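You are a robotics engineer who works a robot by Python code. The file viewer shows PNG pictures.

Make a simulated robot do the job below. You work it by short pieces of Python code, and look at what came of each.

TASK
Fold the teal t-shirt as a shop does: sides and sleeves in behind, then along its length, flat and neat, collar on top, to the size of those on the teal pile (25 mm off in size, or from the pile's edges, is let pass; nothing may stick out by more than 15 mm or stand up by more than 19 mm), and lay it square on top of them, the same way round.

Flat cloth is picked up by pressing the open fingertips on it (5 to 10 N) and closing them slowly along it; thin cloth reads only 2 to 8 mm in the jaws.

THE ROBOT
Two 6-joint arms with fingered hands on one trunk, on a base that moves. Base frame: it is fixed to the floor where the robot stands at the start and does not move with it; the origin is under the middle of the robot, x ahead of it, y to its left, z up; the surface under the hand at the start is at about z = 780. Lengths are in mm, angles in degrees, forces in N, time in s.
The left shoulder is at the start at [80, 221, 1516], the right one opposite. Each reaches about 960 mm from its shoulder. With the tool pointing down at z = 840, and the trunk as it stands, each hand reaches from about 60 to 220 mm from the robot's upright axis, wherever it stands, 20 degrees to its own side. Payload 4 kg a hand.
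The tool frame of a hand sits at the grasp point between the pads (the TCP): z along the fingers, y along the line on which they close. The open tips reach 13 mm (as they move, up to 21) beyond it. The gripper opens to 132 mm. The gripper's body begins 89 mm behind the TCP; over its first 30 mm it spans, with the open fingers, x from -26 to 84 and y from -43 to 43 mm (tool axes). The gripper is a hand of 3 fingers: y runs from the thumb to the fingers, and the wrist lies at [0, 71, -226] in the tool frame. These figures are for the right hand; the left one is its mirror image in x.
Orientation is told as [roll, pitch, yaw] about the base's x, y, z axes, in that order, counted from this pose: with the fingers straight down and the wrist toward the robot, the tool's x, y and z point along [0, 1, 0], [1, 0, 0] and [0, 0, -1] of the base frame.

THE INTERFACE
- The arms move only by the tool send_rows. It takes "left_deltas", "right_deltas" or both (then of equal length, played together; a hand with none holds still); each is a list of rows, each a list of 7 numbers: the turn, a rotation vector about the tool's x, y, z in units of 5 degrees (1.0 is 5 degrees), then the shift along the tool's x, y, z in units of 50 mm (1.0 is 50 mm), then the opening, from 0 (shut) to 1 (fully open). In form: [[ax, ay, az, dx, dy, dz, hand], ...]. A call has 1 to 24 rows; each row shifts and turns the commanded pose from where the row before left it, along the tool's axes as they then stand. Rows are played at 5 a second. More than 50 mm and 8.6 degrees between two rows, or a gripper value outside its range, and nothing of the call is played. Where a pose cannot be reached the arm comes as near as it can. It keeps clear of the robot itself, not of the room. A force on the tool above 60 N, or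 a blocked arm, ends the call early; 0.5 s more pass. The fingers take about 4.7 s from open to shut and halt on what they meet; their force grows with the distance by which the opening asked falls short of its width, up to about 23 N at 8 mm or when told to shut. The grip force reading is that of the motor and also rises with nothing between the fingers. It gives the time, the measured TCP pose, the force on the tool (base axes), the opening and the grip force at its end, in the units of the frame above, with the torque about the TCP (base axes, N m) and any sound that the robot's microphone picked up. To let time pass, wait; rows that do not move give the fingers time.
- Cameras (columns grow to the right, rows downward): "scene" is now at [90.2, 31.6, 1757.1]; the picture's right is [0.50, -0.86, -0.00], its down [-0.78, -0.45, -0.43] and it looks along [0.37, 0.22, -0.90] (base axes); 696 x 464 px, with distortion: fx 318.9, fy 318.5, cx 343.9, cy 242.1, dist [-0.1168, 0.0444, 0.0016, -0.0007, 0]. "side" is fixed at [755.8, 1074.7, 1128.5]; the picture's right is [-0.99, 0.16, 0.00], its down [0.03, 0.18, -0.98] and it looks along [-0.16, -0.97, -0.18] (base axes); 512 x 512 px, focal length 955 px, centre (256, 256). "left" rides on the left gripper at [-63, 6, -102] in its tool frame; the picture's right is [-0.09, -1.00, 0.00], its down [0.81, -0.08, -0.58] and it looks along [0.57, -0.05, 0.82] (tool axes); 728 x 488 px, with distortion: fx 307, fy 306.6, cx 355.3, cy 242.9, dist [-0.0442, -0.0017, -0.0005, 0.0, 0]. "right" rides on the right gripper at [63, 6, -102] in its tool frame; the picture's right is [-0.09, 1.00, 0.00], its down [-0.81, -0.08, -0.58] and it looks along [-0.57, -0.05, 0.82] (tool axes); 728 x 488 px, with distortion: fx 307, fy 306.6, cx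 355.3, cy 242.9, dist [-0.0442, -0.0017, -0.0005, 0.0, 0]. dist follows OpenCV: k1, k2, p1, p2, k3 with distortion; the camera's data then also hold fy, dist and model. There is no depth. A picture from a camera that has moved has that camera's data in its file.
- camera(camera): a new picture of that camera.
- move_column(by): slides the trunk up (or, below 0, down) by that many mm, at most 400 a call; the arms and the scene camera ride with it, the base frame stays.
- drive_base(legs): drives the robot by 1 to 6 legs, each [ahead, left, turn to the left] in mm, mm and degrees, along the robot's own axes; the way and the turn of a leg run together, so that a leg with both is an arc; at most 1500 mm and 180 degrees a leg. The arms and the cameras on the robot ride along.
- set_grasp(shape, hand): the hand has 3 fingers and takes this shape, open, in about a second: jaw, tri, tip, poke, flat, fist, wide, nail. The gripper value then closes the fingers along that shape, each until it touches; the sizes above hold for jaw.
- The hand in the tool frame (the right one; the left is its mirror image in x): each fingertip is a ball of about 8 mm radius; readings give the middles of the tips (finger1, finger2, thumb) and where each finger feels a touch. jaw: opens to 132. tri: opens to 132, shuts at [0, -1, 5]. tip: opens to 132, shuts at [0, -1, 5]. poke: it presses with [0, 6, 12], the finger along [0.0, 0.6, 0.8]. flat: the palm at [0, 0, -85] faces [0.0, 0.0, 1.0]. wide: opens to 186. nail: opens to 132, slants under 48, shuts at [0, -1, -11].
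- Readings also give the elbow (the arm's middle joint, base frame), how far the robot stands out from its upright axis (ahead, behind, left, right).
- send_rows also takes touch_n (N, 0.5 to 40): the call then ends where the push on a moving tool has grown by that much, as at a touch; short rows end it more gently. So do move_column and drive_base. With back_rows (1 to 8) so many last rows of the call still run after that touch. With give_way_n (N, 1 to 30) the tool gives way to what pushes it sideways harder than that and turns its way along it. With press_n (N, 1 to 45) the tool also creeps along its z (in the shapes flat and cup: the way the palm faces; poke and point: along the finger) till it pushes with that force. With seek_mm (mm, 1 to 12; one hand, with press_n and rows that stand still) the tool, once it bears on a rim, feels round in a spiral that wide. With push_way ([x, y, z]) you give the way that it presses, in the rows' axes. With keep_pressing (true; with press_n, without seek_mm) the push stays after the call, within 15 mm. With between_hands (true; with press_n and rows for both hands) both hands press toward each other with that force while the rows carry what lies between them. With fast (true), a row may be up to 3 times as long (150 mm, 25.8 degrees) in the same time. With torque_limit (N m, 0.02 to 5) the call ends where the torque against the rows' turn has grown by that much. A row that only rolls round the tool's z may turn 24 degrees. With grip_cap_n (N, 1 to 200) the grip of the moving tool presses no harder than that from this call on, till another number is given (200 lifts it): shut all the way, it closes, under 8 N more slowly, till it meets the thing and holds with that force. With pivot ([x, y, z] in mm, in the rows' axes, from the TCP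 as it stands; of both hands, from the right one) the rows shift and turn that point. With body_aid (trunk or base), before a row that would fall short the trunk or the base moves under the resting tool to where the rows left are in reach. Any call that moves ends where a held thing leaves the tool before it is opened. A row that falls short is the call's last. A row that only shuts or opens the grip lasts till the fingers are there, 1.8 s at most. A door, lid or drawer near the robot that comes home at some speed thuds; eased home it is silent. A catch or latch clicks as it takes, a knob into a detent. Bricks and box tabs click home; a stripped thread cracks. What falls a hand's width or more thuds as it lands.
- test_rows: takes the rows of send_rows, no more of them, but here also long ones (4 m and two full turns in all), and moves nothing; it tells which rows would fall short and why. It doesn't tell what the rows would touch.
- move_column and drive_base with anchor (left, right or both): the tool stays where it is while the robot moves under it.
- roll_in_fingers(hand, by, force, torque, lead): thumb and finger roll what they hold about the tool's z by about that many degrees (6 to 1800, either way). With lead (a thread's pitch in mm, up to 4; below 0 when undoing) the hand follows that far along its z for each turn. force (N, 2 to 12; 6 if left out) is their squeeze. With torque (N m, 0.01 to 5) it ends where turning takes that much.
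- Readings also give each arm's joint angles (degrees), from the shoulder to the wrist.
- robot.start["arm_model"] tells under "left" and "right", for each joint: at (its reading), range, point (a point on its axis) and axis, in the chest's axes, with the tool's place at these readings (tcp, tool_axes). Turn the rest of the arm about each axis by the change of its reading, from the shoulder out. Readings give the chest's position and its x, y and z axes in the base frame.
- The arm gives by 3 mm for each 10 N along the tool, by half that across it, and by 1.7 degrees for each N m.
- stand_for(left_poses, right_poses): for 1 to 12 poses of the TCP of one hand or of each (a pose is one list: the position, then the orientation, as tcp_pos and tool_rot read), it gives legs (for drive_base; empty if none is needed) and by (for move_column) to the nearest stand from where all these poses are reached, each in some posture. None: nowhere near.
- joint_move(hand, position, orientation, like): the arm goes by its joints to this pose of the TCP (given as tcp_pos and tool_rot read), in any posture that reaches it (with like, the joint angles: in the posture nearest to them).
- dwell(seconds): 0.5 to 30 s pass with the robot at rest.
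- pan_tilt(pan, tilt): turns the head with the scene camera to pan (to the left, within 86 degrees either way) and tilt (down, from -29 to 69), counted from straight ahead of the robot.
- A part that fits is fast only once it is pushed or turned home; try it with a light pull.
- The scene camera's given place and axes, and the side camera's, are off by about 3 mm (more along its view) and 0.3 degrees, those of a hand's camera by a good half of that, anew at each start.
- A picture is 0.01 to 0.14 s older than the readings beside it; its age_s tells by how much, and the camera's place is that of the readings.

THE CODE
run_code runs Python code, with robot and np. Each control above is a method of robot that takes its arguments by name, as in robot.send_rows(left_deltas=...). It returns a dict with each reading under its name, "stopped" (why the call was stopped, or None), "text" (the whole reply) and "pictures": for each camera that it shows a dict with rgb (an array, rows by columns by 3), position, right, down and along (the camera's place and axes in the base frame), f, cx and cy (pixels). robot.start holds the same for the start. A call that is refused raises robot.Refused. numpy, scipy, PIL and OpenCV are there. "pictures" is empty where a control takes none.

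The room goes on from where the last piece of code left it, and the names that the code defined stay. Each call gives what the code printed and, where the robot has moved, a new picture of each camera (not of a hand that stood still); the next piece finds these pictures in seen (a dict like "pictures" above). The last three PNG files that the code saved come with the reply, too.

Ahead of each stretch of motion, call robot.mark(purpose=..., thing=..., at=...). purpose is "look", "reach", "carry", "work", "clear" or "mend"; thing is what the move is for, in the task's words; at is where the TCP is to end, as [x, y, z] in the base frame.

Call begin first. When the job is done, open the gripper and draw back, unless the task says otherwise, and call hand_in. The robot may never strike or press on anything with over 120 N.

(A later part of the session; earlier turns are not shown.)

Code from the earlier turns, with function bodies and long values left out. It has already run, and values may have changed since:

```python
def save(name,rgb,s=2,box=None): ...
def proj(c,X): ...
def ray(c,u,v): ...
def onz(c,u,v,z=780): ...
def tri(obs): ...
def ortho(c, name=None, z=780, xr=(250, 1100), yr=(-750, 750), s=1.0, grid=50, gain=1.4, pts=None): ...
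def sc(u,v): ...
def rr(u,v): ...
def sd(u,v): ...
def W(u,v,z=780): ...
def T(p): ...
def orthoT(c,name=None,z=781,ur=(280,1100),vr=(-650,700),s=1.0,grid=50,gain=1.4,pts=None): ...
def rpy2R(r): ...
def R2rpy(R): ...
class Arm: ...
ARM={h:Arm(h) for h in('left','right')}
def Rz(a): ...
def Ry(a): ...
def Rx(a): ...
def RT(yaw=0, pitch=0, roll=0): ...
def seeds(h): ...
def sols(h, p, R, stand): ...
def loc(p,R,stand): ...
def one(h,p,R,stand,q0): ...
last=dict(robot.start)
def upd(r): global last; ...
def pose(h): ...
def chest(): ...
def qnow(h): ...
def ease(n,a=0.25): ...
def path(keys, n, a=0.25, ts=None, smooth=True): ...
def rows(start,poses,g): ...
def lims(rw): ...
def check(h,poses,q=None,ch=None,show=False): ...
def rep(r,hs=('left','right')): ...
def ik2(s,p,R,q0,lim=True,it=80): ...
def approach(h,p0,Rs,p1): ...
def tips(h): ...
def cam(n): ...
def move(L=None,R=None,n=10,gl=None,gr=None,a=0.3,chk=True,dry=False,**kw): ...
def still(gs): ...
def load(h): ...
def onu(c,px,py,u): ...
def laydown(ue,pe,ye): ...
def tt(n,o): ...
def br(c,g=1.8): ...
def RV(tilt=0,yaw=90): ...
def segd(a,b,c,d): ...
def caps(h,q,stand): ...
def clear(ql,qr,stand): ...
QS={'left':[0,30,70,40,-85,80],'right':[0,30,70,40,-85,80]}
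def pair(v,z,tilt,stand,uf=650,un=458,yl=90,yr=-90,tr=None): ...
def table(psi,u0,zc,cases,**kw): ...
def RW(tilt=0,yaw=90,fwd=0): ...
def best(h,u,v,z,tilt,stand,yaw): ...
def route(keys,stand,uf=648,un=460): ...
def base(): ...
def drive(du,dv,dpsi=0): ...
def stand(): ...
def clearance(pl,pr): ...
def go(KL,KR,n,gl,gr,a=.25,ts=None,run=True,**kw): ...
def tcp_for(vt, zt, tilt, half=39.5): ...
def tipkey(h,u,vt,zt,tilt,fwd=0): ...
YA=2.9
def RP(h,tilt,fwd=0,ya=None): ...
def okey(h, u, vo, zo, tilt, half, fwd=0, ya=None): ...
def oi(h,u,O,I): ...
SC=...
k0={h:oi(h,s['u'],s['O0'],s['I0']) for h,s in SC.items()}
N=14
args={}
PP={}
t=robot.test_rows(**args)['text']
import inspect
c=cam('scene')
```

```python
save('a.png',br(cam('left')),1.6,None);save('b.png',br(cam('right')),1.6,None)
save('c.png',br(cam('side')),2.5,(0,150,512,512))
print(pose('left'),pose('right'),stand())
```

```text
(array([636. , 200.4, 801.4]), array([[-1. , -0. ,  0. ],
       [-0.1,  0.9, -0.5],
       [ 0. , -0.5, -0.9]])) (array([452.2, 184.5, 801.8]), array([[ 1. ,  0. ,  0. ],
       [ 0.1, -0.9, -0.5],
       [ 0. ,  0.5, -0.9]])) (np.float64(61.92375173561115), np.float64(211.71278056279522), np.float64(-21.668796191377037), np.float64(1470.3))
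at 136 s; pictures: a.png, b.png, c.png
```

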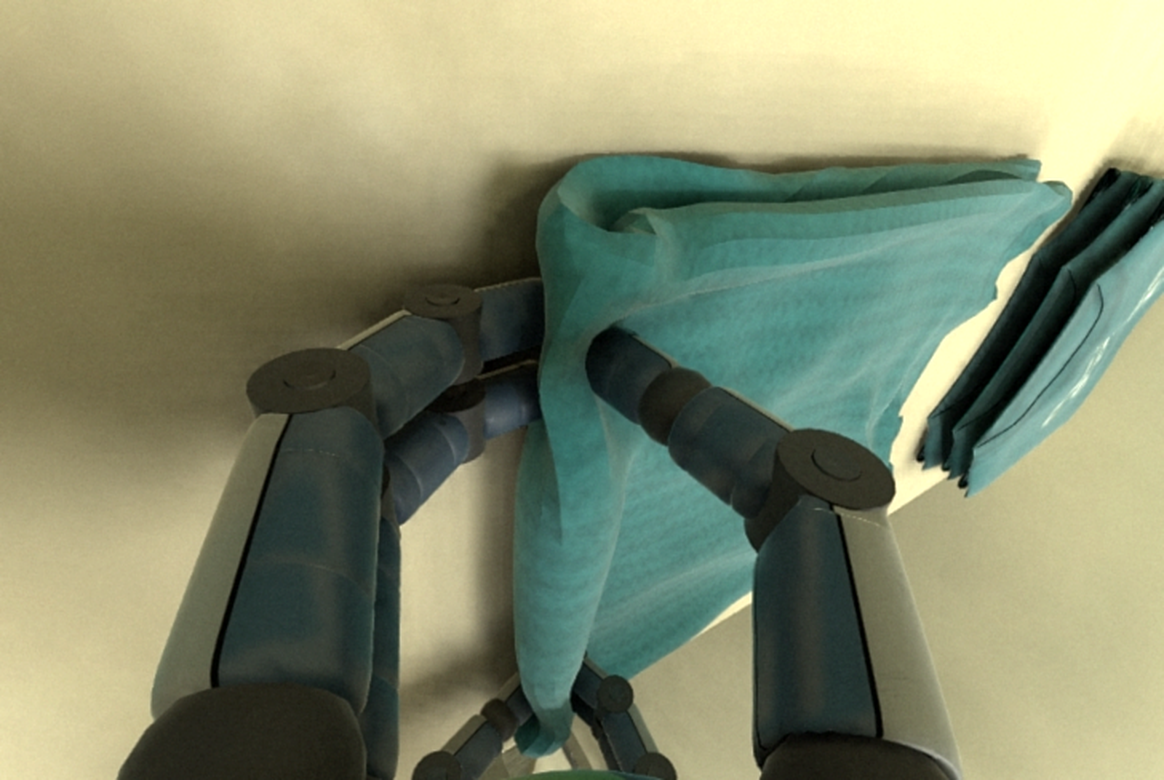

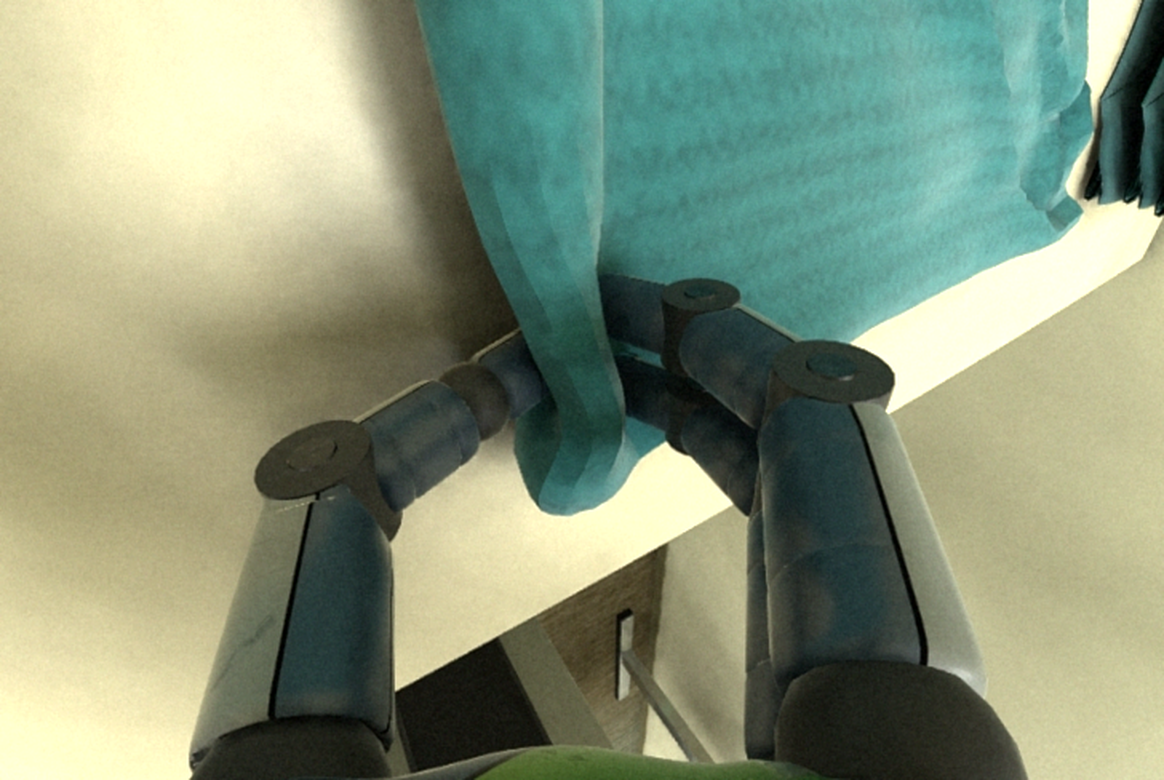

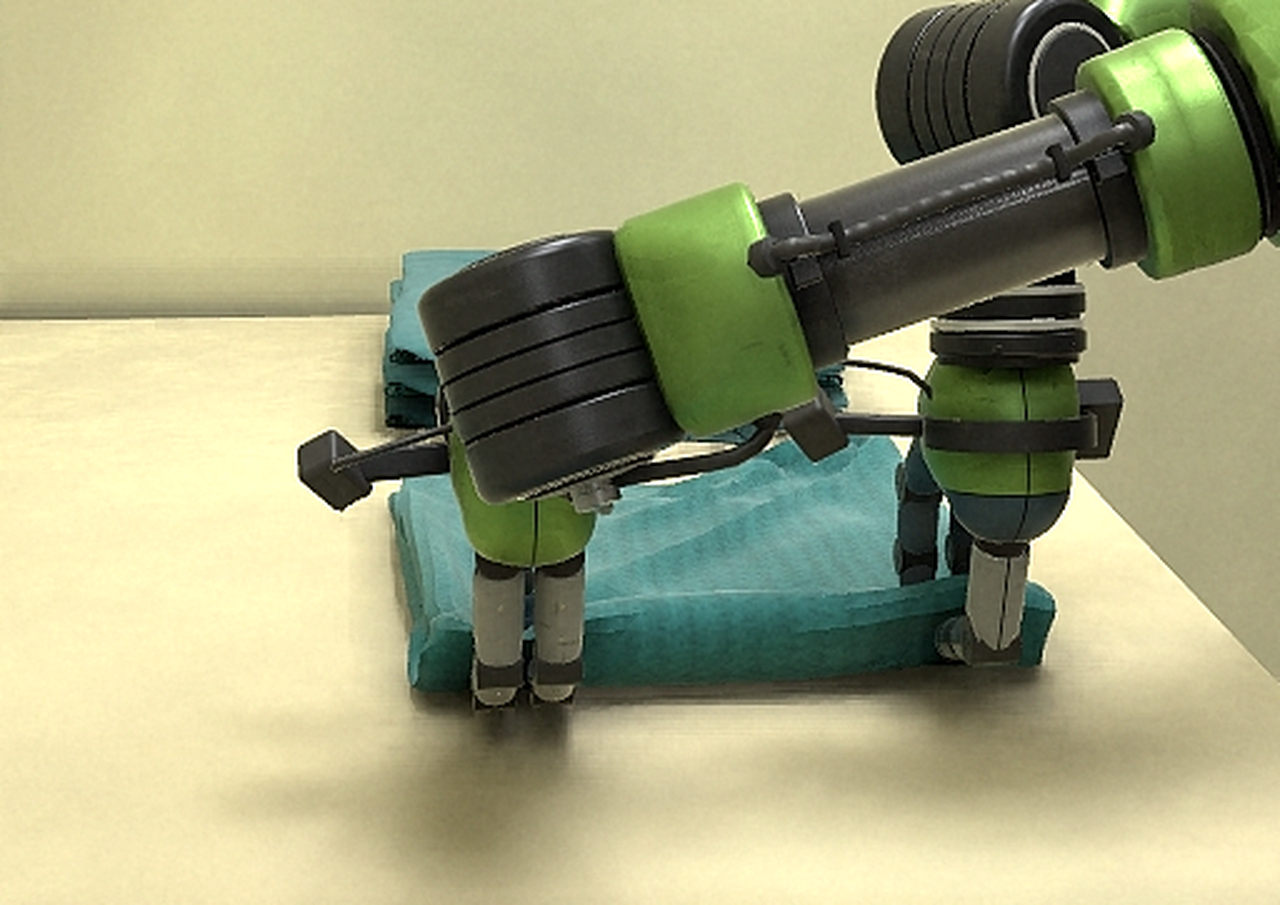

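```python
def need(h,u,v,z,tilt,st):
    for fwd in range(0,49,4):
        qq,e=one(h,(u,v,z),RW(tilt,90 if h=='left' else -90,fwd),st,QS[h])
        if e<1 and ARM[h].margin(qq).min()>3: return fwd,qq
    return None,qq
for u0,psi in((62,-21.7),(20,-21.7),(100,-21.7),(62,-10),(62,-32)):
  print('u0',u0,'psi',psi)
  for rel in(0,-60,-140):
    s=''
    for tl in(-30,0,20,40):
        st=(u0,0,psi,1588)
        fl,ql=need('left',657.5,rel,1155,tl,st); fr,qr=need('right',473.5,rel,1155,tl,st)
        s+=' | t%d: %s %s d%d'%(tl,fl,fr,clear(ql,qr,st)[0])
    print('   rel',rel,s)
```

```text
u0 62 psi -21.7
   rel 0  | t-30: 0 4 d18 | t0: 0 0 d17 | t20: 4 0 d10 | t40: 12 0 d0
   rel -60  | t-30: 0 8 d45 | t0: 0 0 d39 | t20: 0 0 d32 | t40: 4 0 d22
   rel -140  | t-30: 0 12 d68 | t0: 0 4 d51 | t20: 0 0 d44 | t40: 0 0 d44
u0 20 psi -21.7
   rel 0  | t-30: 0 0 d19 | t0: 0 0 d16 | t20: 0 0 d11 | t40: 4 0 d6
   rel -60  | t-30: 0 4 d42 | t0: 0 0 d37 | t20: 0 0 d31 | t40: 0 0 d29
   rel -140  | t-30: 0 12 d68 | t0: 0 0 d44 | t20: 0 0 d44 | t40: 0 0 d44
u0 100 psi -21.7
   rel 0  | t-30: 0 8 d19 | t0: 0 0 d19 | t20: 4 0 d12 | t40: 16 0 d-2
   rel -60  | t-30: 0 12 d49 | t0: 0 0 d41 | t20: 0 0 d34 | t40: 12 0 d14
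   rel -140  | t-30: 0 16 d76 | t0: 0 4 d51 | t20: 0 0 d44 | t40: 0 0 d44
u0 62 psi -10
   rel 0  | t-30: 0 8 d31 | t0: 0 0 d27 | t20: 0 0 d21 | t40: 0 0 d18
   rel -60  | t-30: 0 12 d57 | t0: 0 0 d44 | t20: 0 0 d40 | t40: 0 0 d39
   rel -140  | t-30: 0 16 d76 | t0: 0 4 d51 | t20: 0 0 d44 | t40: 0 0 d44
u0 62 psi -32
   rel 0  | t-30: 0 0 d3 | t0: 0 0 d5 | t20: 8 0 d-1 | t40: 16 0 d-9
   rel -60  | t-30: 0 4 d31 | t0: 0 0 d29 | t20: 0 0 d23 | t40: 12 0 d6
   rel -140  | t-30: 0 12 d68 | t0: 0 0 d44 | t20: 0 0 d44 | t40: 0 0 d42
at 136 s; pictures: none, as the robot has not moved
```

```python
keys=[(-200,1155,10,10),(-300,1110,20,20),(-390,1030,25,20),(-460,950,20,10),(-510,890,5,-5),(-535,860,-5,-15)]
for u0,v0,psi in((62,-100,-21.7),(62,-150,-21.7),(100,-150,-21.7),(62,-200,-21.7),(100,-200,-21.7),(100,-120,-32),(100,-170,-32)):
  for zc in(1588,1530,1470):
    st=(u0,v0,psi,zc); s=''
    for v,z,tl,tr in keys:
        fl,ql=need('left',657.5,v,z,tl,st); fr,qr=need('right',473.5,v,z,tr,st); d,w=clear(ql,qr,st)
        s+=' | %s %s d%d w%d'%(fl,fr,d,w)
    print(st,s)
```

```text
(62, -100, -21.7, 1588)  | 0 0 d44 w235 | 0 0 d44 w124 | 8 8 d42 w35 | None 0 d-42 w-3 | None 0 d-22 w1 | None 0 d-4 w15
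(62, -100, -21.7, 1530)  | 0 0 d39 w235 | 0 8 d59 w124 | 0 16 d76 w37 | 36 8 d-29 w-3 | None 0 d-39 w0 | None 0 d-36 w14
(62, -100, -21.7, 1470)  | 16 12 d25 w235 | 0 12 d68 w125 | 0 20 d85 w38 | 16 20 d45 w0 | None 4 d-50 w0 | None 0 d-43 w14
(62, -150, -21.7, 1588)  | 0 0 d32 w185 | 0 0 d44 w124 | 0 0 d44 w33 | 32 0 d-29 w-3 | None 0 d-45 w0 | None 0 d-29 w14
(62, -150, -21.7, 1530)  | 4 0 d21 w185 | 0 0 d44 w124 | 0 8 d59 w34 | 12 0 d19 w-4 | None 0 d-52 w0 | None 0 d-51 w13
(62, -150, -21.7, 1470)  | 20 4 d4 w185 | 0 4 d50 w125 | 0 12 d68 w35 | 0 12 d68 w-3 | 8 0 d28 w0 | 16 0 d10 w13
(100, -150, -21.7, 1588)  | 0 0 d35 w185 | 0 0 d44 w124 | 0 0 d44 w33 | 16 0 d9 w-3 | None 0 d-39 w0 | None 0 d-37 w14
(100, -150, -21.7, 1530)  | 8 0 d21 w185 | 0 0 d44 w124 | 0 8 d59 w34 | 0 4 d52 w-4 | 16 0 d10 w0 | None 0 d-54 w14
(100, -150, -21.7, 1470)  | 24 8 d6 w185 | 8 8 d43 w125 | 0 16 d76 w36 | 0 16 d76 w-2 | 0 4 d52 w0 | 4 0 d36 w13
(62, -200, -21.7, 1588)  | 0 0 d14 w135 | 0 0 d44 w124 | 0 0 d44 w33 | 8 0 d27 w-4 | None 0 d-48 w0 | None 0 d-49 w13
(62, -200, -21.7, 1530)  | 12 0 d1 w135 | 0 0 d41 w125 | 0 0 d44 w34 | 0 0 d44 w-4 | 8 0 d28 w0 | 20 0 d0 w13
(62, -200, -21.7, 1470)  | 24 0 d-10 w135 | 12 0 d18 w126 | 0 4 d51 w34 | 0 4 d52 w-4 | 0 0 d44 w-1 | 0 0 d44 w12
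(100, -200, -21.7, 1588)  | 0 0 d16 w135 | 0 0 d44 w124 | 0 0 d44 w33 | 0 0 d44 w-4 | 20 0 d0 w0 | None 0 d-51 w13
(100, -200, -21.7, 1530)  | 12 0 d3 w135 | 0 0 d44 w125 | 0 0 d44 w34 | 0 0 d44 w-4 | 0 0 d44 w0 | 8 0 d28 w13
(100, -200, -21.7, 1470)  | 28 0 d-14 w135 | 16 0 d11 w126 | 0 8 d59 w34 | 0 8 d60 w-4 | 0 0 d44 w-1 | 0 0 d44 w12
(100, -120, -32, 1588)  | 0 0 d37 w219 | 0 0 d44 w124 | 0 4 d51 w34 | 8 0 d28 w-3 | None 0 d-40 w1 | None 0 d-42 w15
(100, -120, -32, 1530)  | 8 0 d24 w219 | 0 4 d51 w124 | 0 12 d68 w35 | 0 4 d52 w-3 | 8 0 d28 w0 | 20 0 d0 w14
(100, -120, -32, 1470)  | 24 8 d6 w219 | 12 12 d42 w125 | 0 20 d85 w38 | 0 16 d76 w-2 | 0 0 d44 w0 | 0 0 d44 w13
(100, -170, -32, 1588)  | 0 0 d18 w169 | 0 0 d44 w124 | 0 0 d44 w33 | 0 0 d44 w-4 | 8 0 d28 w0 | None 0 d-53 w14
(100, -170, -32, 1530)  | 16 0 d3 w169 | 0 0 d44 w124 | 0 4 d51 w34 | 0 0 d44 w-4 | 0 0 d44 w0 | 0 0 d44 w13
(100, -170, -32, 1470)  | 28 0 d-14 w169 | 16 4 d18 w125 | 0 8 d59 w34 | 0 8 d60 w-4 | 0 0 d44 w0 | 0 0 d44 w13
at 136 s; pictures: none, as the robot has not moved
```

```python
def pair(uc,vc,z,tl,tr=None,ya=None,sep=184.5,fl=0,fr=0):
    a=np.radians(YA if ya is None else ya); d=np.array([np.cos(a),np.sin(a),0])*sep/2; c=np.array([uc,vc,z],float)
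    return (c+d,RP('left',tl,fl,ya)),(c-d,RP('right',tl if tr is None else tr,fr,ya))
ks=[pair(543,188,860,-27),pair(537,182,950,-14),pair(530,180,1035,0)]
go([k[0] for k in ks],[k[1] for k in ks],13,0,0,run=False)
for v0 in(-150,-165,-180):
  for zc in(1575,1500,1470):
    st=(100,v0,-24.6,zc); s=''
    for v,z,tl,tr in [(-215,1140,0,0),(-300,1080,15,15),(-390,1000,20,15),(-460,930,15,5),(-505,885,5,-8),(-530,860,-5,-15)]:
        fl,ql=need('left',657.5,v,z,tl,st); fr,qr=need('right',473.5,v,z,tr,st); d,w=clear(ql,qr,st)
        s+=' | %s %s d%d w%d'%(fl,fr,d,w)
    print(st,s)
```

```text
left err 0.0 margin 12.3 max dq 6.0 end q [   3.   11.  111.   38. -103.  127.]
right err 0.0 margin 8.9 max dq 5.5 end q [ -40.    9.  114.   40. -106.  123.]
  arm-arm 19.0 wall 547.0
  lims (np.float64(3.6), np.float64(22.1)) (np.float64(3.6), np.float64(22.0))
  in reach
(100, -150, -24.6, 1575)  | 0 0 d41 w185 | 0 0 d44 w139 | 0 0 d44 w49 | 4 0 d36 w13 | None 0 d-48 w16 | None 0 d-45 w19
(100, -150, -24.6, 1500)  | 0 8 d43 w185 | 0 4 d51 w139 | 0 8 d59 w49 | 0 4 d52 w12 | 0 0 d45 w16 | 8 0 d28 w18
(100, -150, -24.6, 1470)  | 8 16 d42 w185 | 0 8 d59 w140 | 0 12 d68 w50 | 0 8 d60 w12 | 0 0 d45 w15 | 0 0 d44 w18
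(100, -165, -24.6, 1575)  | 0 0 d36 w170 | 0 0 d44 w139 | 0 0 d44 w49 | 0 0 d44 w13 | 24 0 d-14 w16 | None 0 d-50 w19
(100, -165, -24.6, 1500)  | 4 8 d35 w170 | 0 0 d44 w140 | 0 4 d51 w49 | 0 0 d44 w12 | 0 0 d45 w15 | 0 0 d44 w18
(100, -165, -24.6, 1470)  | 12 16 d33 w170 | 0 4 d51 w140 | 0 8 d59 w49 | 0 8 d60 w12 | 0 0 d45 w15 | 0 0 d44 w18
(100, -180, -24.6, 1575)  | 0 0 d31 w155 | 0 0 d44 w139 | 0 0 d44 w48 | 0 0 d44 w12 | 16 0 d8 w16 | None 0 d-53 w18
(100, -180, -24.6, 1500)  | 4 4 d27 w155 | 0 0 d44 w140 | 0 4 d51 w49 | 0 0 d44 w12 | 0 0 d45 w15 | 0 0 d44 w18
(100, -180, -24.6, 1470)  | 12 12 d26 w155 | 0 0 d44 w141 | 0 8 d59 w49 | 0 4 d52 w12 | 0 0 d45 w15 | 0 0 d44 w18
at 136 s; pictures: scene, side
```

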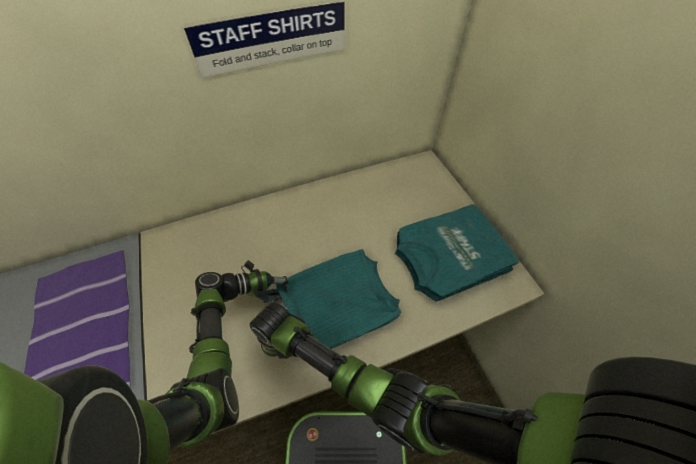

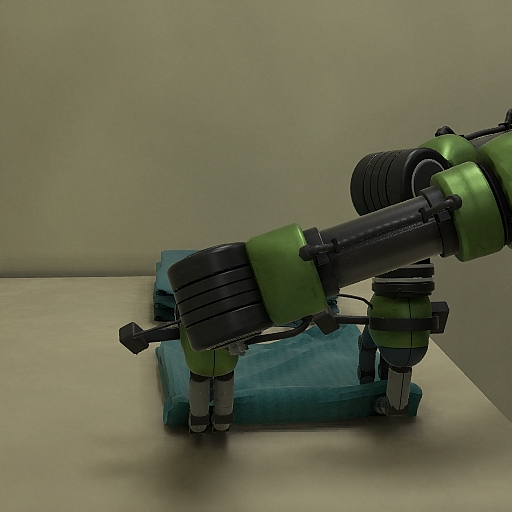

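```python
for v0 in(-165,-180):
  for zc in(1510,1520,1530):
    st=(100,v0,-24.6,zc); s=''
    for v,z,tl,tr in [(v0-50,1140,0,0),(v0-50,1140,10,10),(-505,885,5,-8),(-530,860,-5,-15),(-540,850,-5,-15)]:
        fl,ql=need('left',657.5,v,z,tl,st); fr,qr=need('right',473.5,v,z,tr,st); d,w=clear(ql,qr,st)
        s+=' | %s %s d%d w%d'%(fl,fr,d,w)
    print(st,s)
```

```text
(100, -165, -24.6, 1510)  | 0 4 d35 w170 | 12 0 d15 w170 | 0 0 d45 w15 | 4 0 d36 w18 | 12 0 d19 w8
(100, -165, -24.6, 1520)  | 0 4 d35 w170 | 8 0 d20 w170 | 0 0 d45 w16 | 8 0 d28 w18 | 16 0 d10 w8
(100, -165, -24.6, 1530)  | 0 0 d33 w170 | 4 0 d24 w170 | 4 0 d37 w16 | 12 0 d19 w18 | 28 0 d-19 w9
(100, -180, -24.6, 1510)  | 0 4 d35 w155 | 12 0 d15 w155 | 0 0 d45 w15 | 0 0 d44 w18 | 8 0 d28 w8
(100, -180, -24.6, 1520)  | 0 4 d35 w155 | 8 0 d20 w155 | 0 0 d45 w15 | 4 0 d36 w18 | 8 0 d27 w8
(100, -180, -24.6, 1530)  | 0 0 d33 w155 | 4 0 d24 w155 | 0 0 d45 w15 | 8 0 d28 w18 | 16 0 d10 w8
at 136 s; pictures: none, as the robot has not moved
```

```python
robot.mark(purpose="carry",thing="teal t-shirt",at=[float(x) for x in W(530,182,1140)])
r=rep(robot.move_column(by=45)); print(stand())
if r['stopped'] is None:
    ks=[pair(542,188,920,-22),pair(536,184,1030,-8,fr=1),pair(530,182,1140,0,fr=4)]
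    r=go([k[0] for k in ks],[k[1] for k in ks],15,0,0)
save('a.png',br(cam('scene')),2,None); save('c.png',br(cam('side')),2,None)
```

```text
t 137.0 stopped: None
  left uvz [635.8 200.9 845.1] toolz [  2. -51. -86.] tooly [ -5.  86. -52.] F [-0.6 -0.4 -1.6] w 12.2 gf 22.9 q [ 20.   9.  62.  73. -80.  73.]
  right uvz [452.1 183.5 845.3] toolz [  2. -51. -86.] tooly [  4. -86.  51.] F [ 0.3  0.  -0.5] w 13.2 gf 22.8 q [-56.  16.  66.   8. -77. 119.]
(np.float64(62.1317778931526), np.float64(211.63077374735565), np.float64(-21.668796191377037), np.float64(1515.4))
left err 0.0 margin 4.7 max dq 6.6 end q [   4.   16.  116.   40. -110.  133.]
right err 0.0 margin 3.8 max dq 6.0 end q [ -41.   12.  122.   40. -111.  128.]
  arm-arm 22.0 wall 547.0
  lims (np.float64(3.1), np.float64(24.1)) (np.float64(3.1), np.float64(24.0))
t 140.6 stopped: None
  left uvz [ 621.6  186.1 1140.9] toolz [   0.   -0. -100.] tooly [ -5. 100.  -0.] F [-0.3  0.3 -1.7] w 11.8 gf 22.8 q [   4.   16.  117.   40. -110.  133.]
  right uvz [ 437.3  176.5 1140.6] toolz [   7.    0. -100.] tooly [   5. -100.    0.] F [ 0.3  0.2 -1.1] w 12.7 gf 23.1 q [ -41.   12.  122.   40. -111.  128.]
at 142 s; pictures: scene, right, left, side, a.png, c.png
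```

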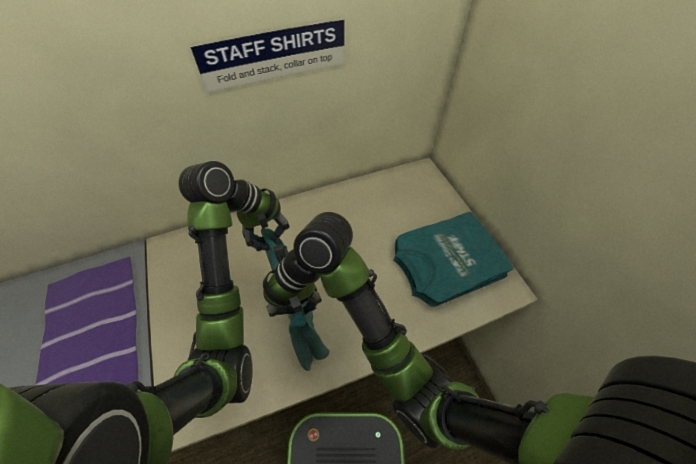

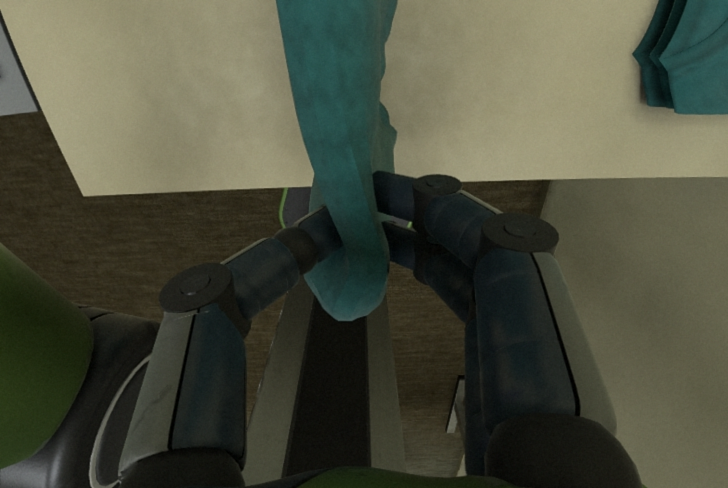

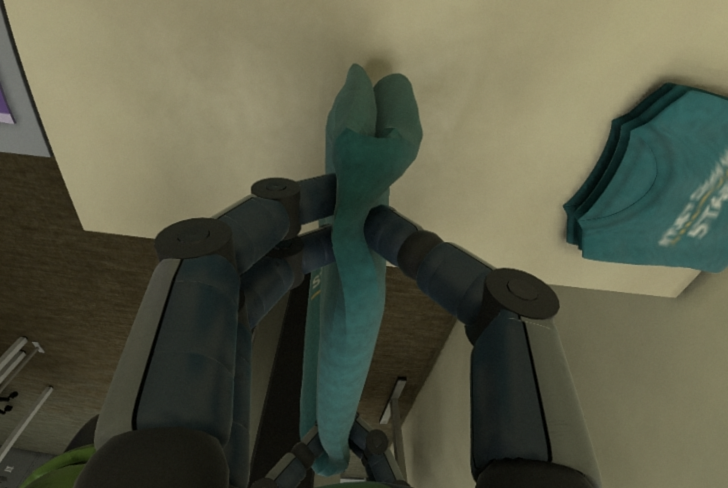

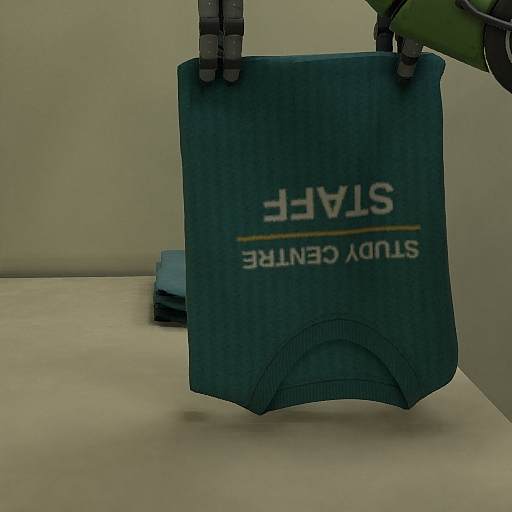

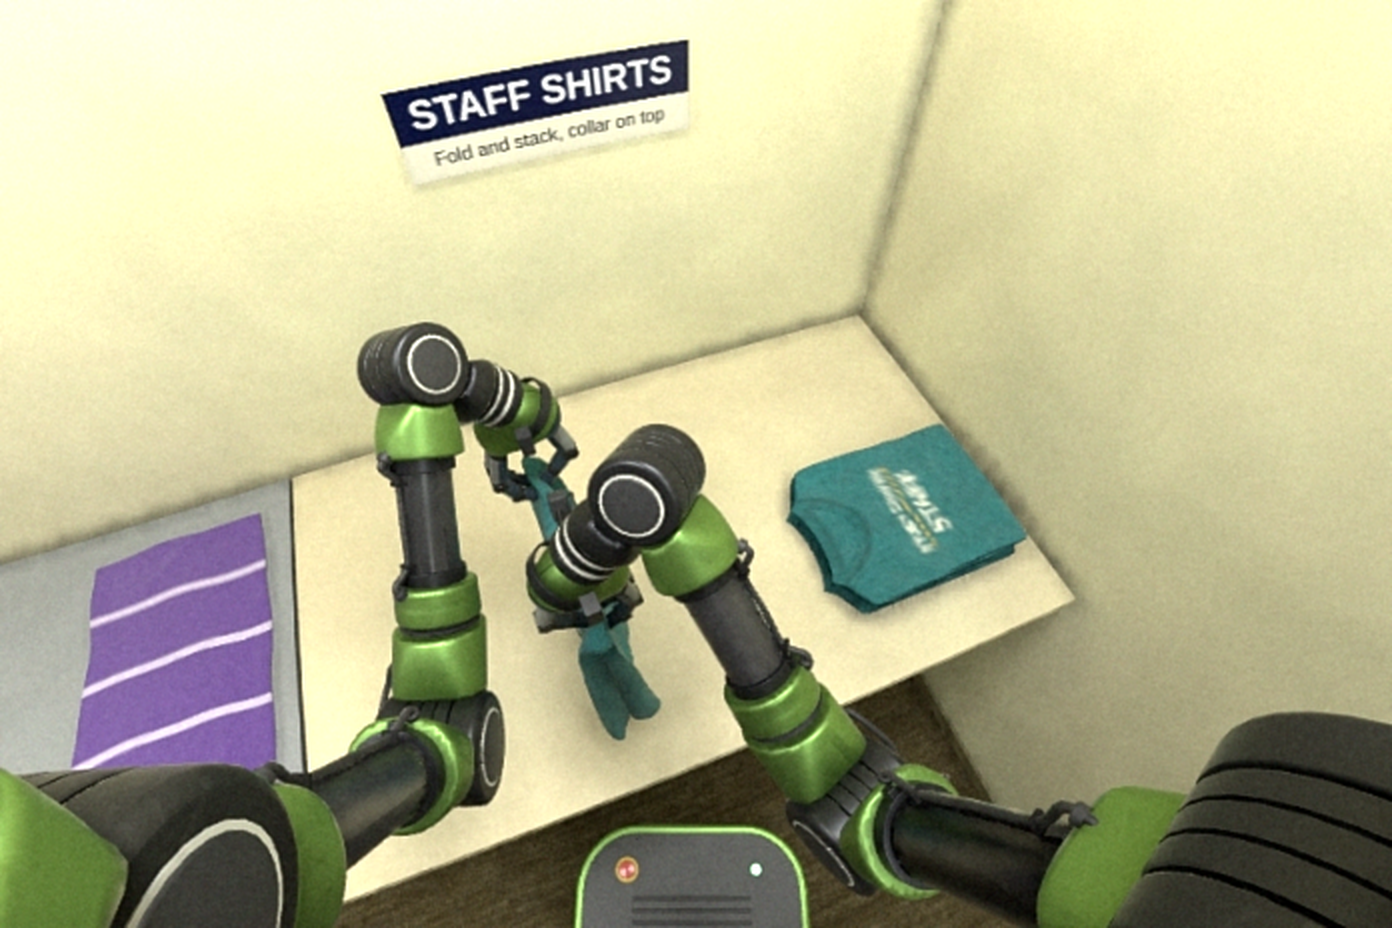

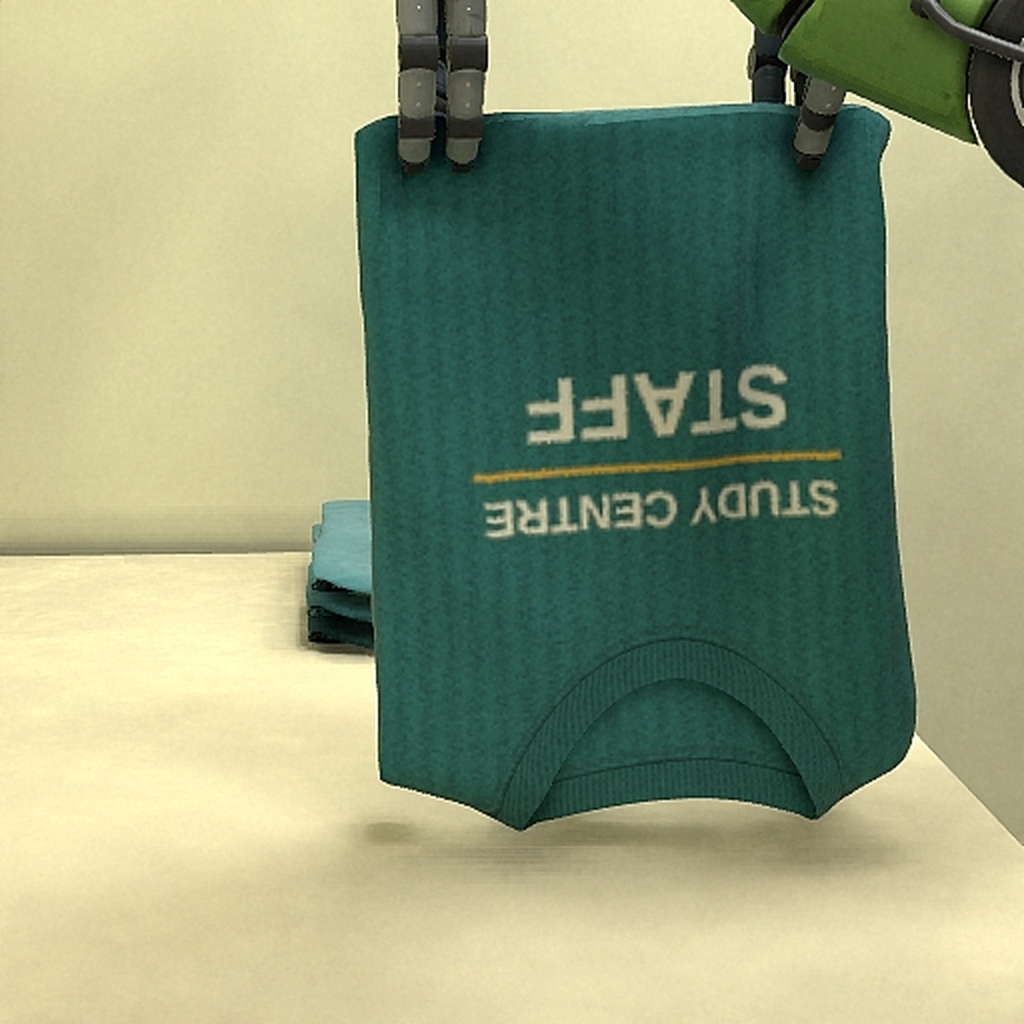

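```python
c=cam('side')
def onv(c,px,py,v0,ya=0,uc=530):
    a=np.array(onz(c,px,py,0)); 
    p0=np.array(c['position'],float)
    d=np.array(c['along'])+np.array(c['right'])*(px-c['cx'])/c['f']+np.array(c['down'])*(py-c['cy'])/c['f']
    p0=T(p0); d=T(d); n=np.array([-np.sin(np.radians(ya)),np.cos(np.radians(ya)),0])
    t=((np.array([uc,v0,0])-p0)@n)/(d@n); return p0+t*d
for nm,(x,y) in dict(foldfar=(356,133),foldnear=(889,120),foldmid=(620,108),midfar=(369,450),midnear=(900,450),shfar=(381,780),shnear=(914,755),tipfar=(523,829),tipnear=(819,820),Lf1=(414,160),Lf2=(461,160),Rth=(808,158)).items():
    print(nm,onv(c,x/2,y/2,190,2.9))
print(tips('left'),tips('right'))
```

```text
foldfar [ 662.3  196.7 1144.3]
foldnear [ 397.8  183.3 1151.2]
foldmid [ 533.7  190.2 1156.5]
midfar [658.1 196.5 990.1]
midnear [386.  182.7 985. ]
shfar [654.3 196.3 819.3]
shnear [372.2 182.  821.4]
tipfar [581.  192.6 789.7]
tipnear [423.  184.6 787.6]
Lf1 [ 634.5  195.3 1131.5]
Lf2 [ 611.7  194.1 1131.5]
Rth [ 438.7  185.4 1132.6]
[array([ 633.9,  198.7, 1136.3]), array([ 609.2,  197.4, 1136.7]), array([ 622.4,  176.6, 1140.1])] [array([ 450.6,  165.4, 1137.1]), array([ 425.9,  162.2, 1135.8]), array([ 437.2,  184.1, 1140.9])]
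at 143 s; pictures: none, as the robot has not moved
```

```python
c=cam('right')
for p in((460,378),(452,428)): print('foot',T(onz(c,*p,20)))
for p in((283,190),(410,225),(281,215)): print('base rim',T(onz(c,*p,250)))
c=cam('scene')
for p in((290,440),(402,440),(345,413),(305,416),(388,416)): print('base',T(onz(c,*p,250)),T(onz(c,*p,300)))
for st in((117,-160,-26.9,1515),(117,-175,-26.9,1515)):
    s=''
    for uc,v,z,tl,tr in [(580,-240,1140,0,0),(578,-300,1085,15,15),(574,-390,1000,20,15),(570,-460,930,15,5),(567,-505,885,5,-8),(565.5,-533,860,-5,-15)]:
        fl,ql=need('left',uc+92,v-4,z,tl,st); fr,qr=need('right',uc-92,v+4,z,tr,st); d,w=clear(ql,qr,st)
        s+=' | %s %s d%d w%d'%(fl,fr,d,w)
    print(st,s)
```

```text
foot [-1300.6  -422.7    20. ]
foot [-1926.1  -452.5    20. ]
base rim [114.9 444.4 250. ]
base rim [-40.3   0.4 250. ]
base rim [ 20.  467.3 250. ]
base [266.8 371.9 250. ] [263.4 365.4 300. ]
base [ 94.3 -61.6 250. ] [ 96.6 -53.8 300. ]
base [281.  119.9 250. ] [277.1 121.7 300. ]
base [332.4 284.3 250. ] [326.8 280.6 300. ]
base [200.6 -46.9 250. ] [199.4 -39.6 300. ]
(117, -160, -26.9, 1515)  | 0 8 d41 w176 | 0 0 d44 w144 | 0 4 d52 w53 | 0 0 d46 w16 | 0 0 d47 w20 | 0 0 d45 w19
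(117, -175, -26.9, 1515)  | 0 4 d33 w161 | 0 0 d44 w144 | 0 0 d44 w53 | 0 0 d46 w16 | 0 0 d47 w19 | 0 0 d46 w19
at 143 s; pictures: none, as the robot has not moved
```

```python
robot.mark(purpose="carry",thing="teal t-shirt",at=[float(x) for x in W(575,-240,1140)])
b=base(); r=drive(112-b[0],-167-b[1],-5.2)
save('a.png',br(cam('scene')),2,None); save('c.png',br(cam('side')),2,None)
```

```text
t 146.1 stopped: None
  left uvz [ 666.3 -236.2 1140.5] toolz [   0.    0. -100.] tooly [  3. 100.   0.] F [-0.2  0.2 -1.5] w 11.8 gf 23.3 q [   3.   16.  117.   39. -110.  133.]
  right uvz [ 482.1 -229.6 1140.8] toolz [   7.   -0. -100.] tooly [  -3. -100.    0.] F [ 0.1  0.1 -1. ] w 12.7 gf 23.2 q [ -41.   12.  122.   40. -111.  128.]
base [ 111.  -164.9  -26.4] 1515.3
at 147 s; pictures: scene, right, left, side, a.png, c.png
```

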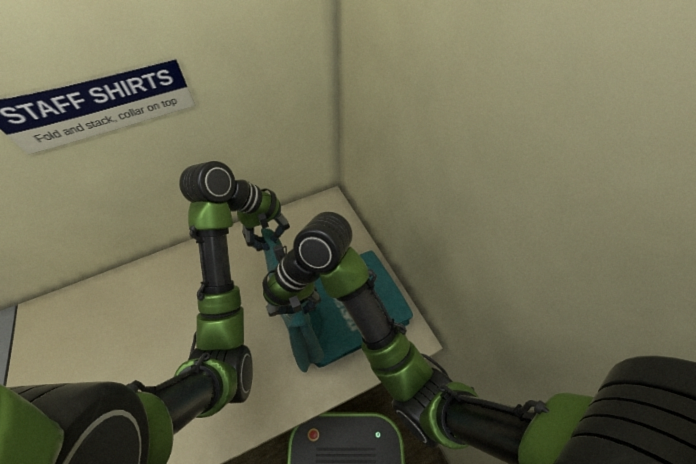

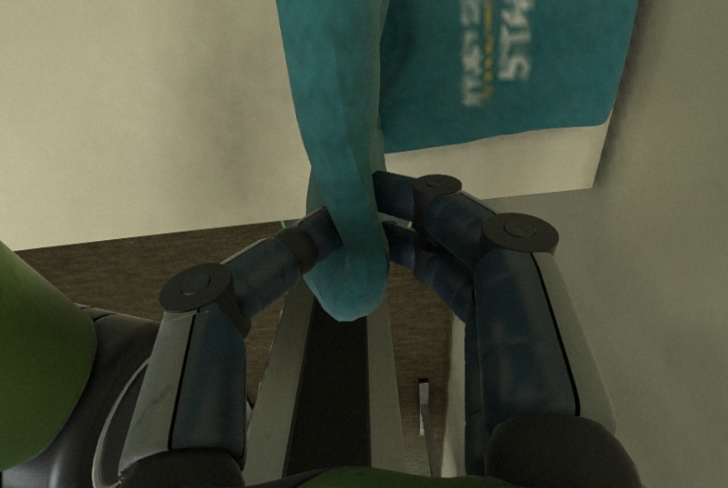

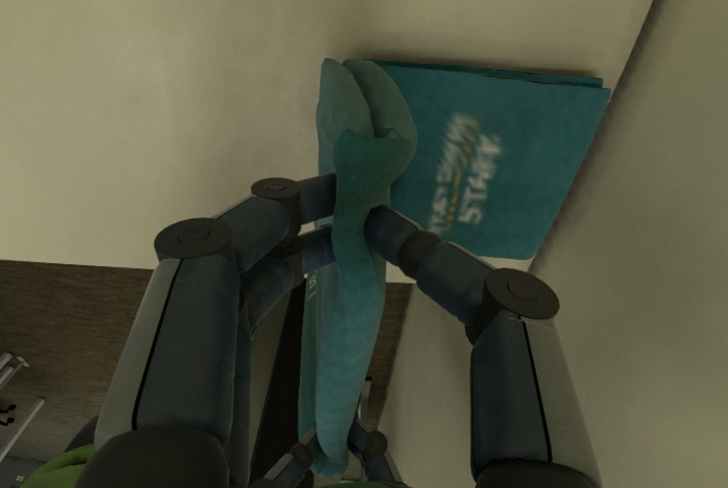

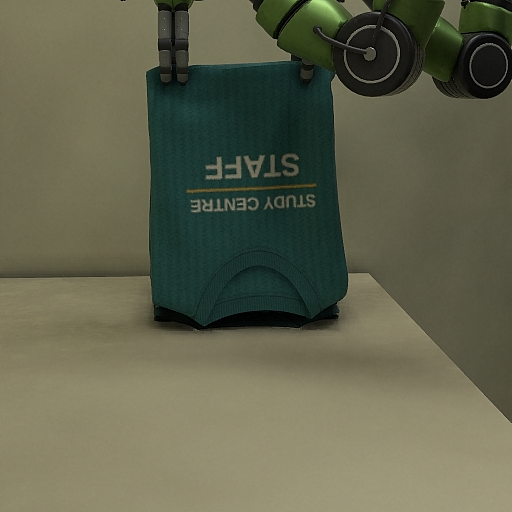

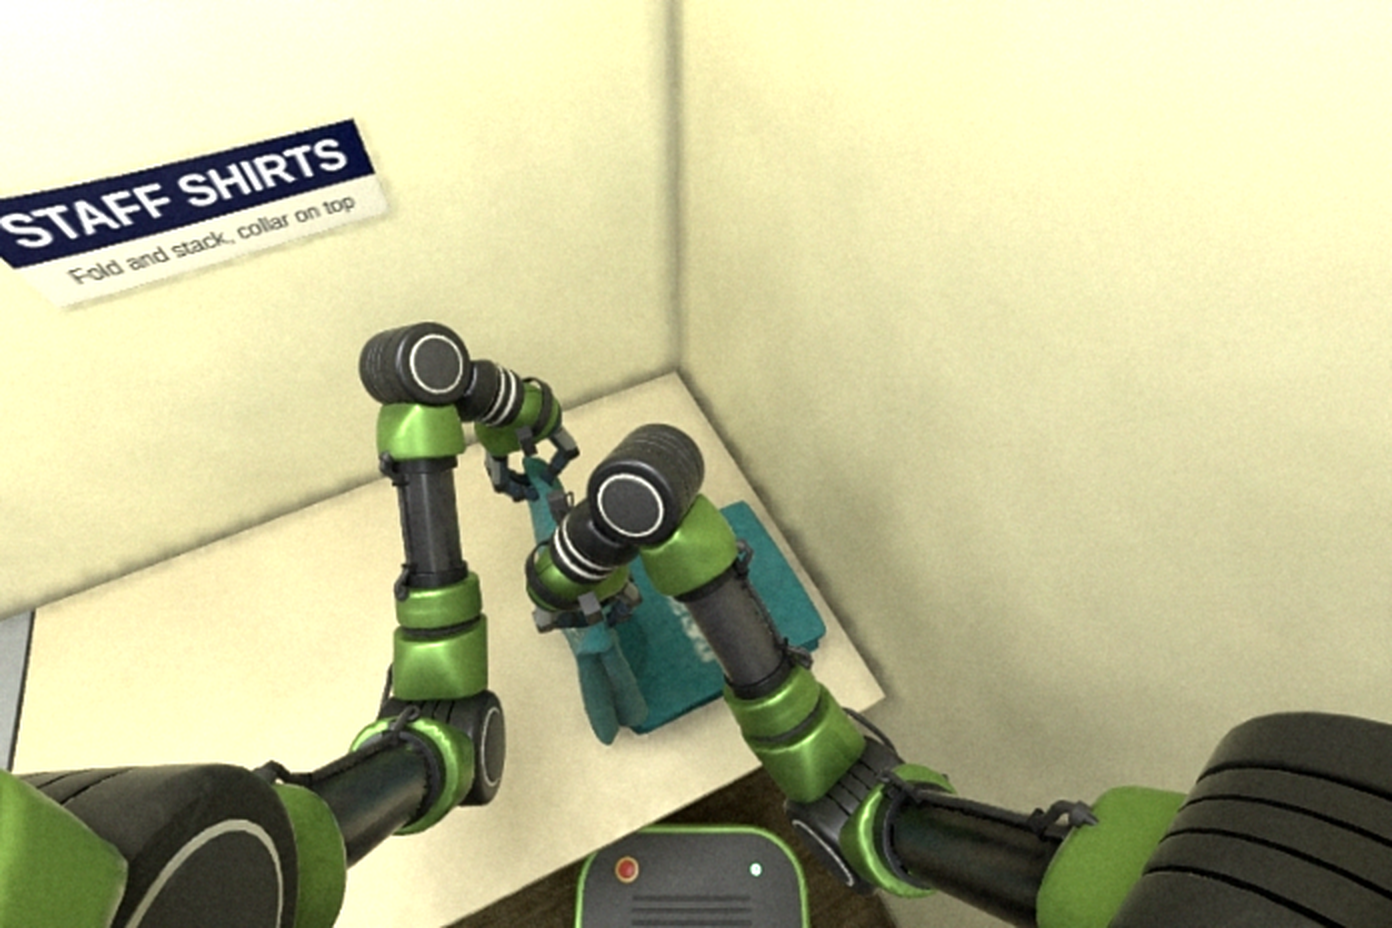

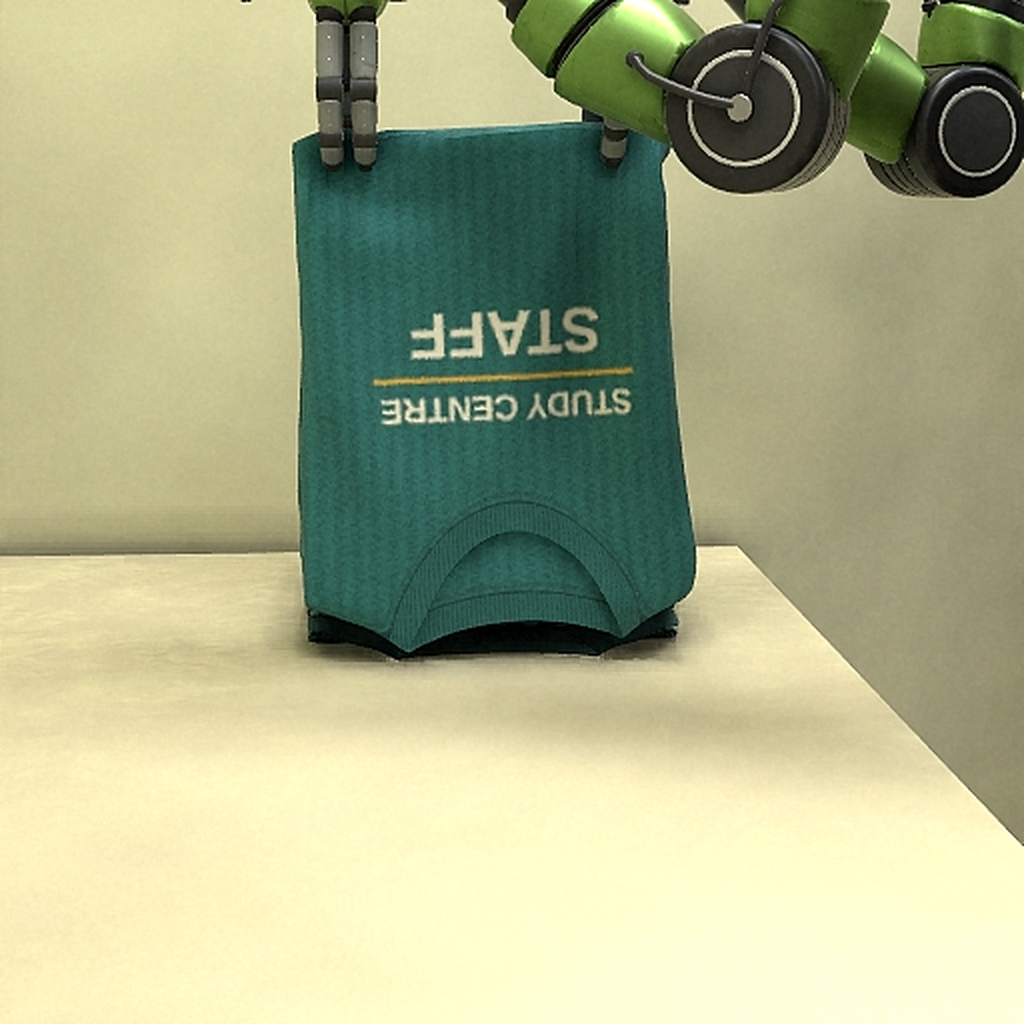

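```python
c=cam('side'); save('c.png',br(c,1.8),6,(135,240,365,345))
for nm,(x,y,v) in dict(shfar=(304,602,-205),shnear=(696,595,-205),tipfar=(405,652,-185),tipnear=(622,638,-185),pfar=(308,635,-241),pnear=(678,632,-241),ptipfar=(400,658,-197),ptipnear=(603,655,-197)).items():
    print(nm,onv(c,x/2,y/2,v,0))
save('a.png',br(cam('left')),3,(260,20,680,320))
save('b.png',br(cam('scene')),6,(270,240,440,390))
```

```text
shfar [ 706.  -205.   821.6]
shnear [ 422.5 -205.   821.9]
tipfar [ 634.5 -185.   788.5]
tipnear [ 479.1 -185.   795.8]
pfar [ 704.8 -241.   788.4]
pnear [ 429.3 -241.   785.5]
ptipfar [ 637.9 -197.   781. ]
ptipnear [ 491.2 -197.   780.4]
at 148 s; pictures: c.png, a.png, b.png
```

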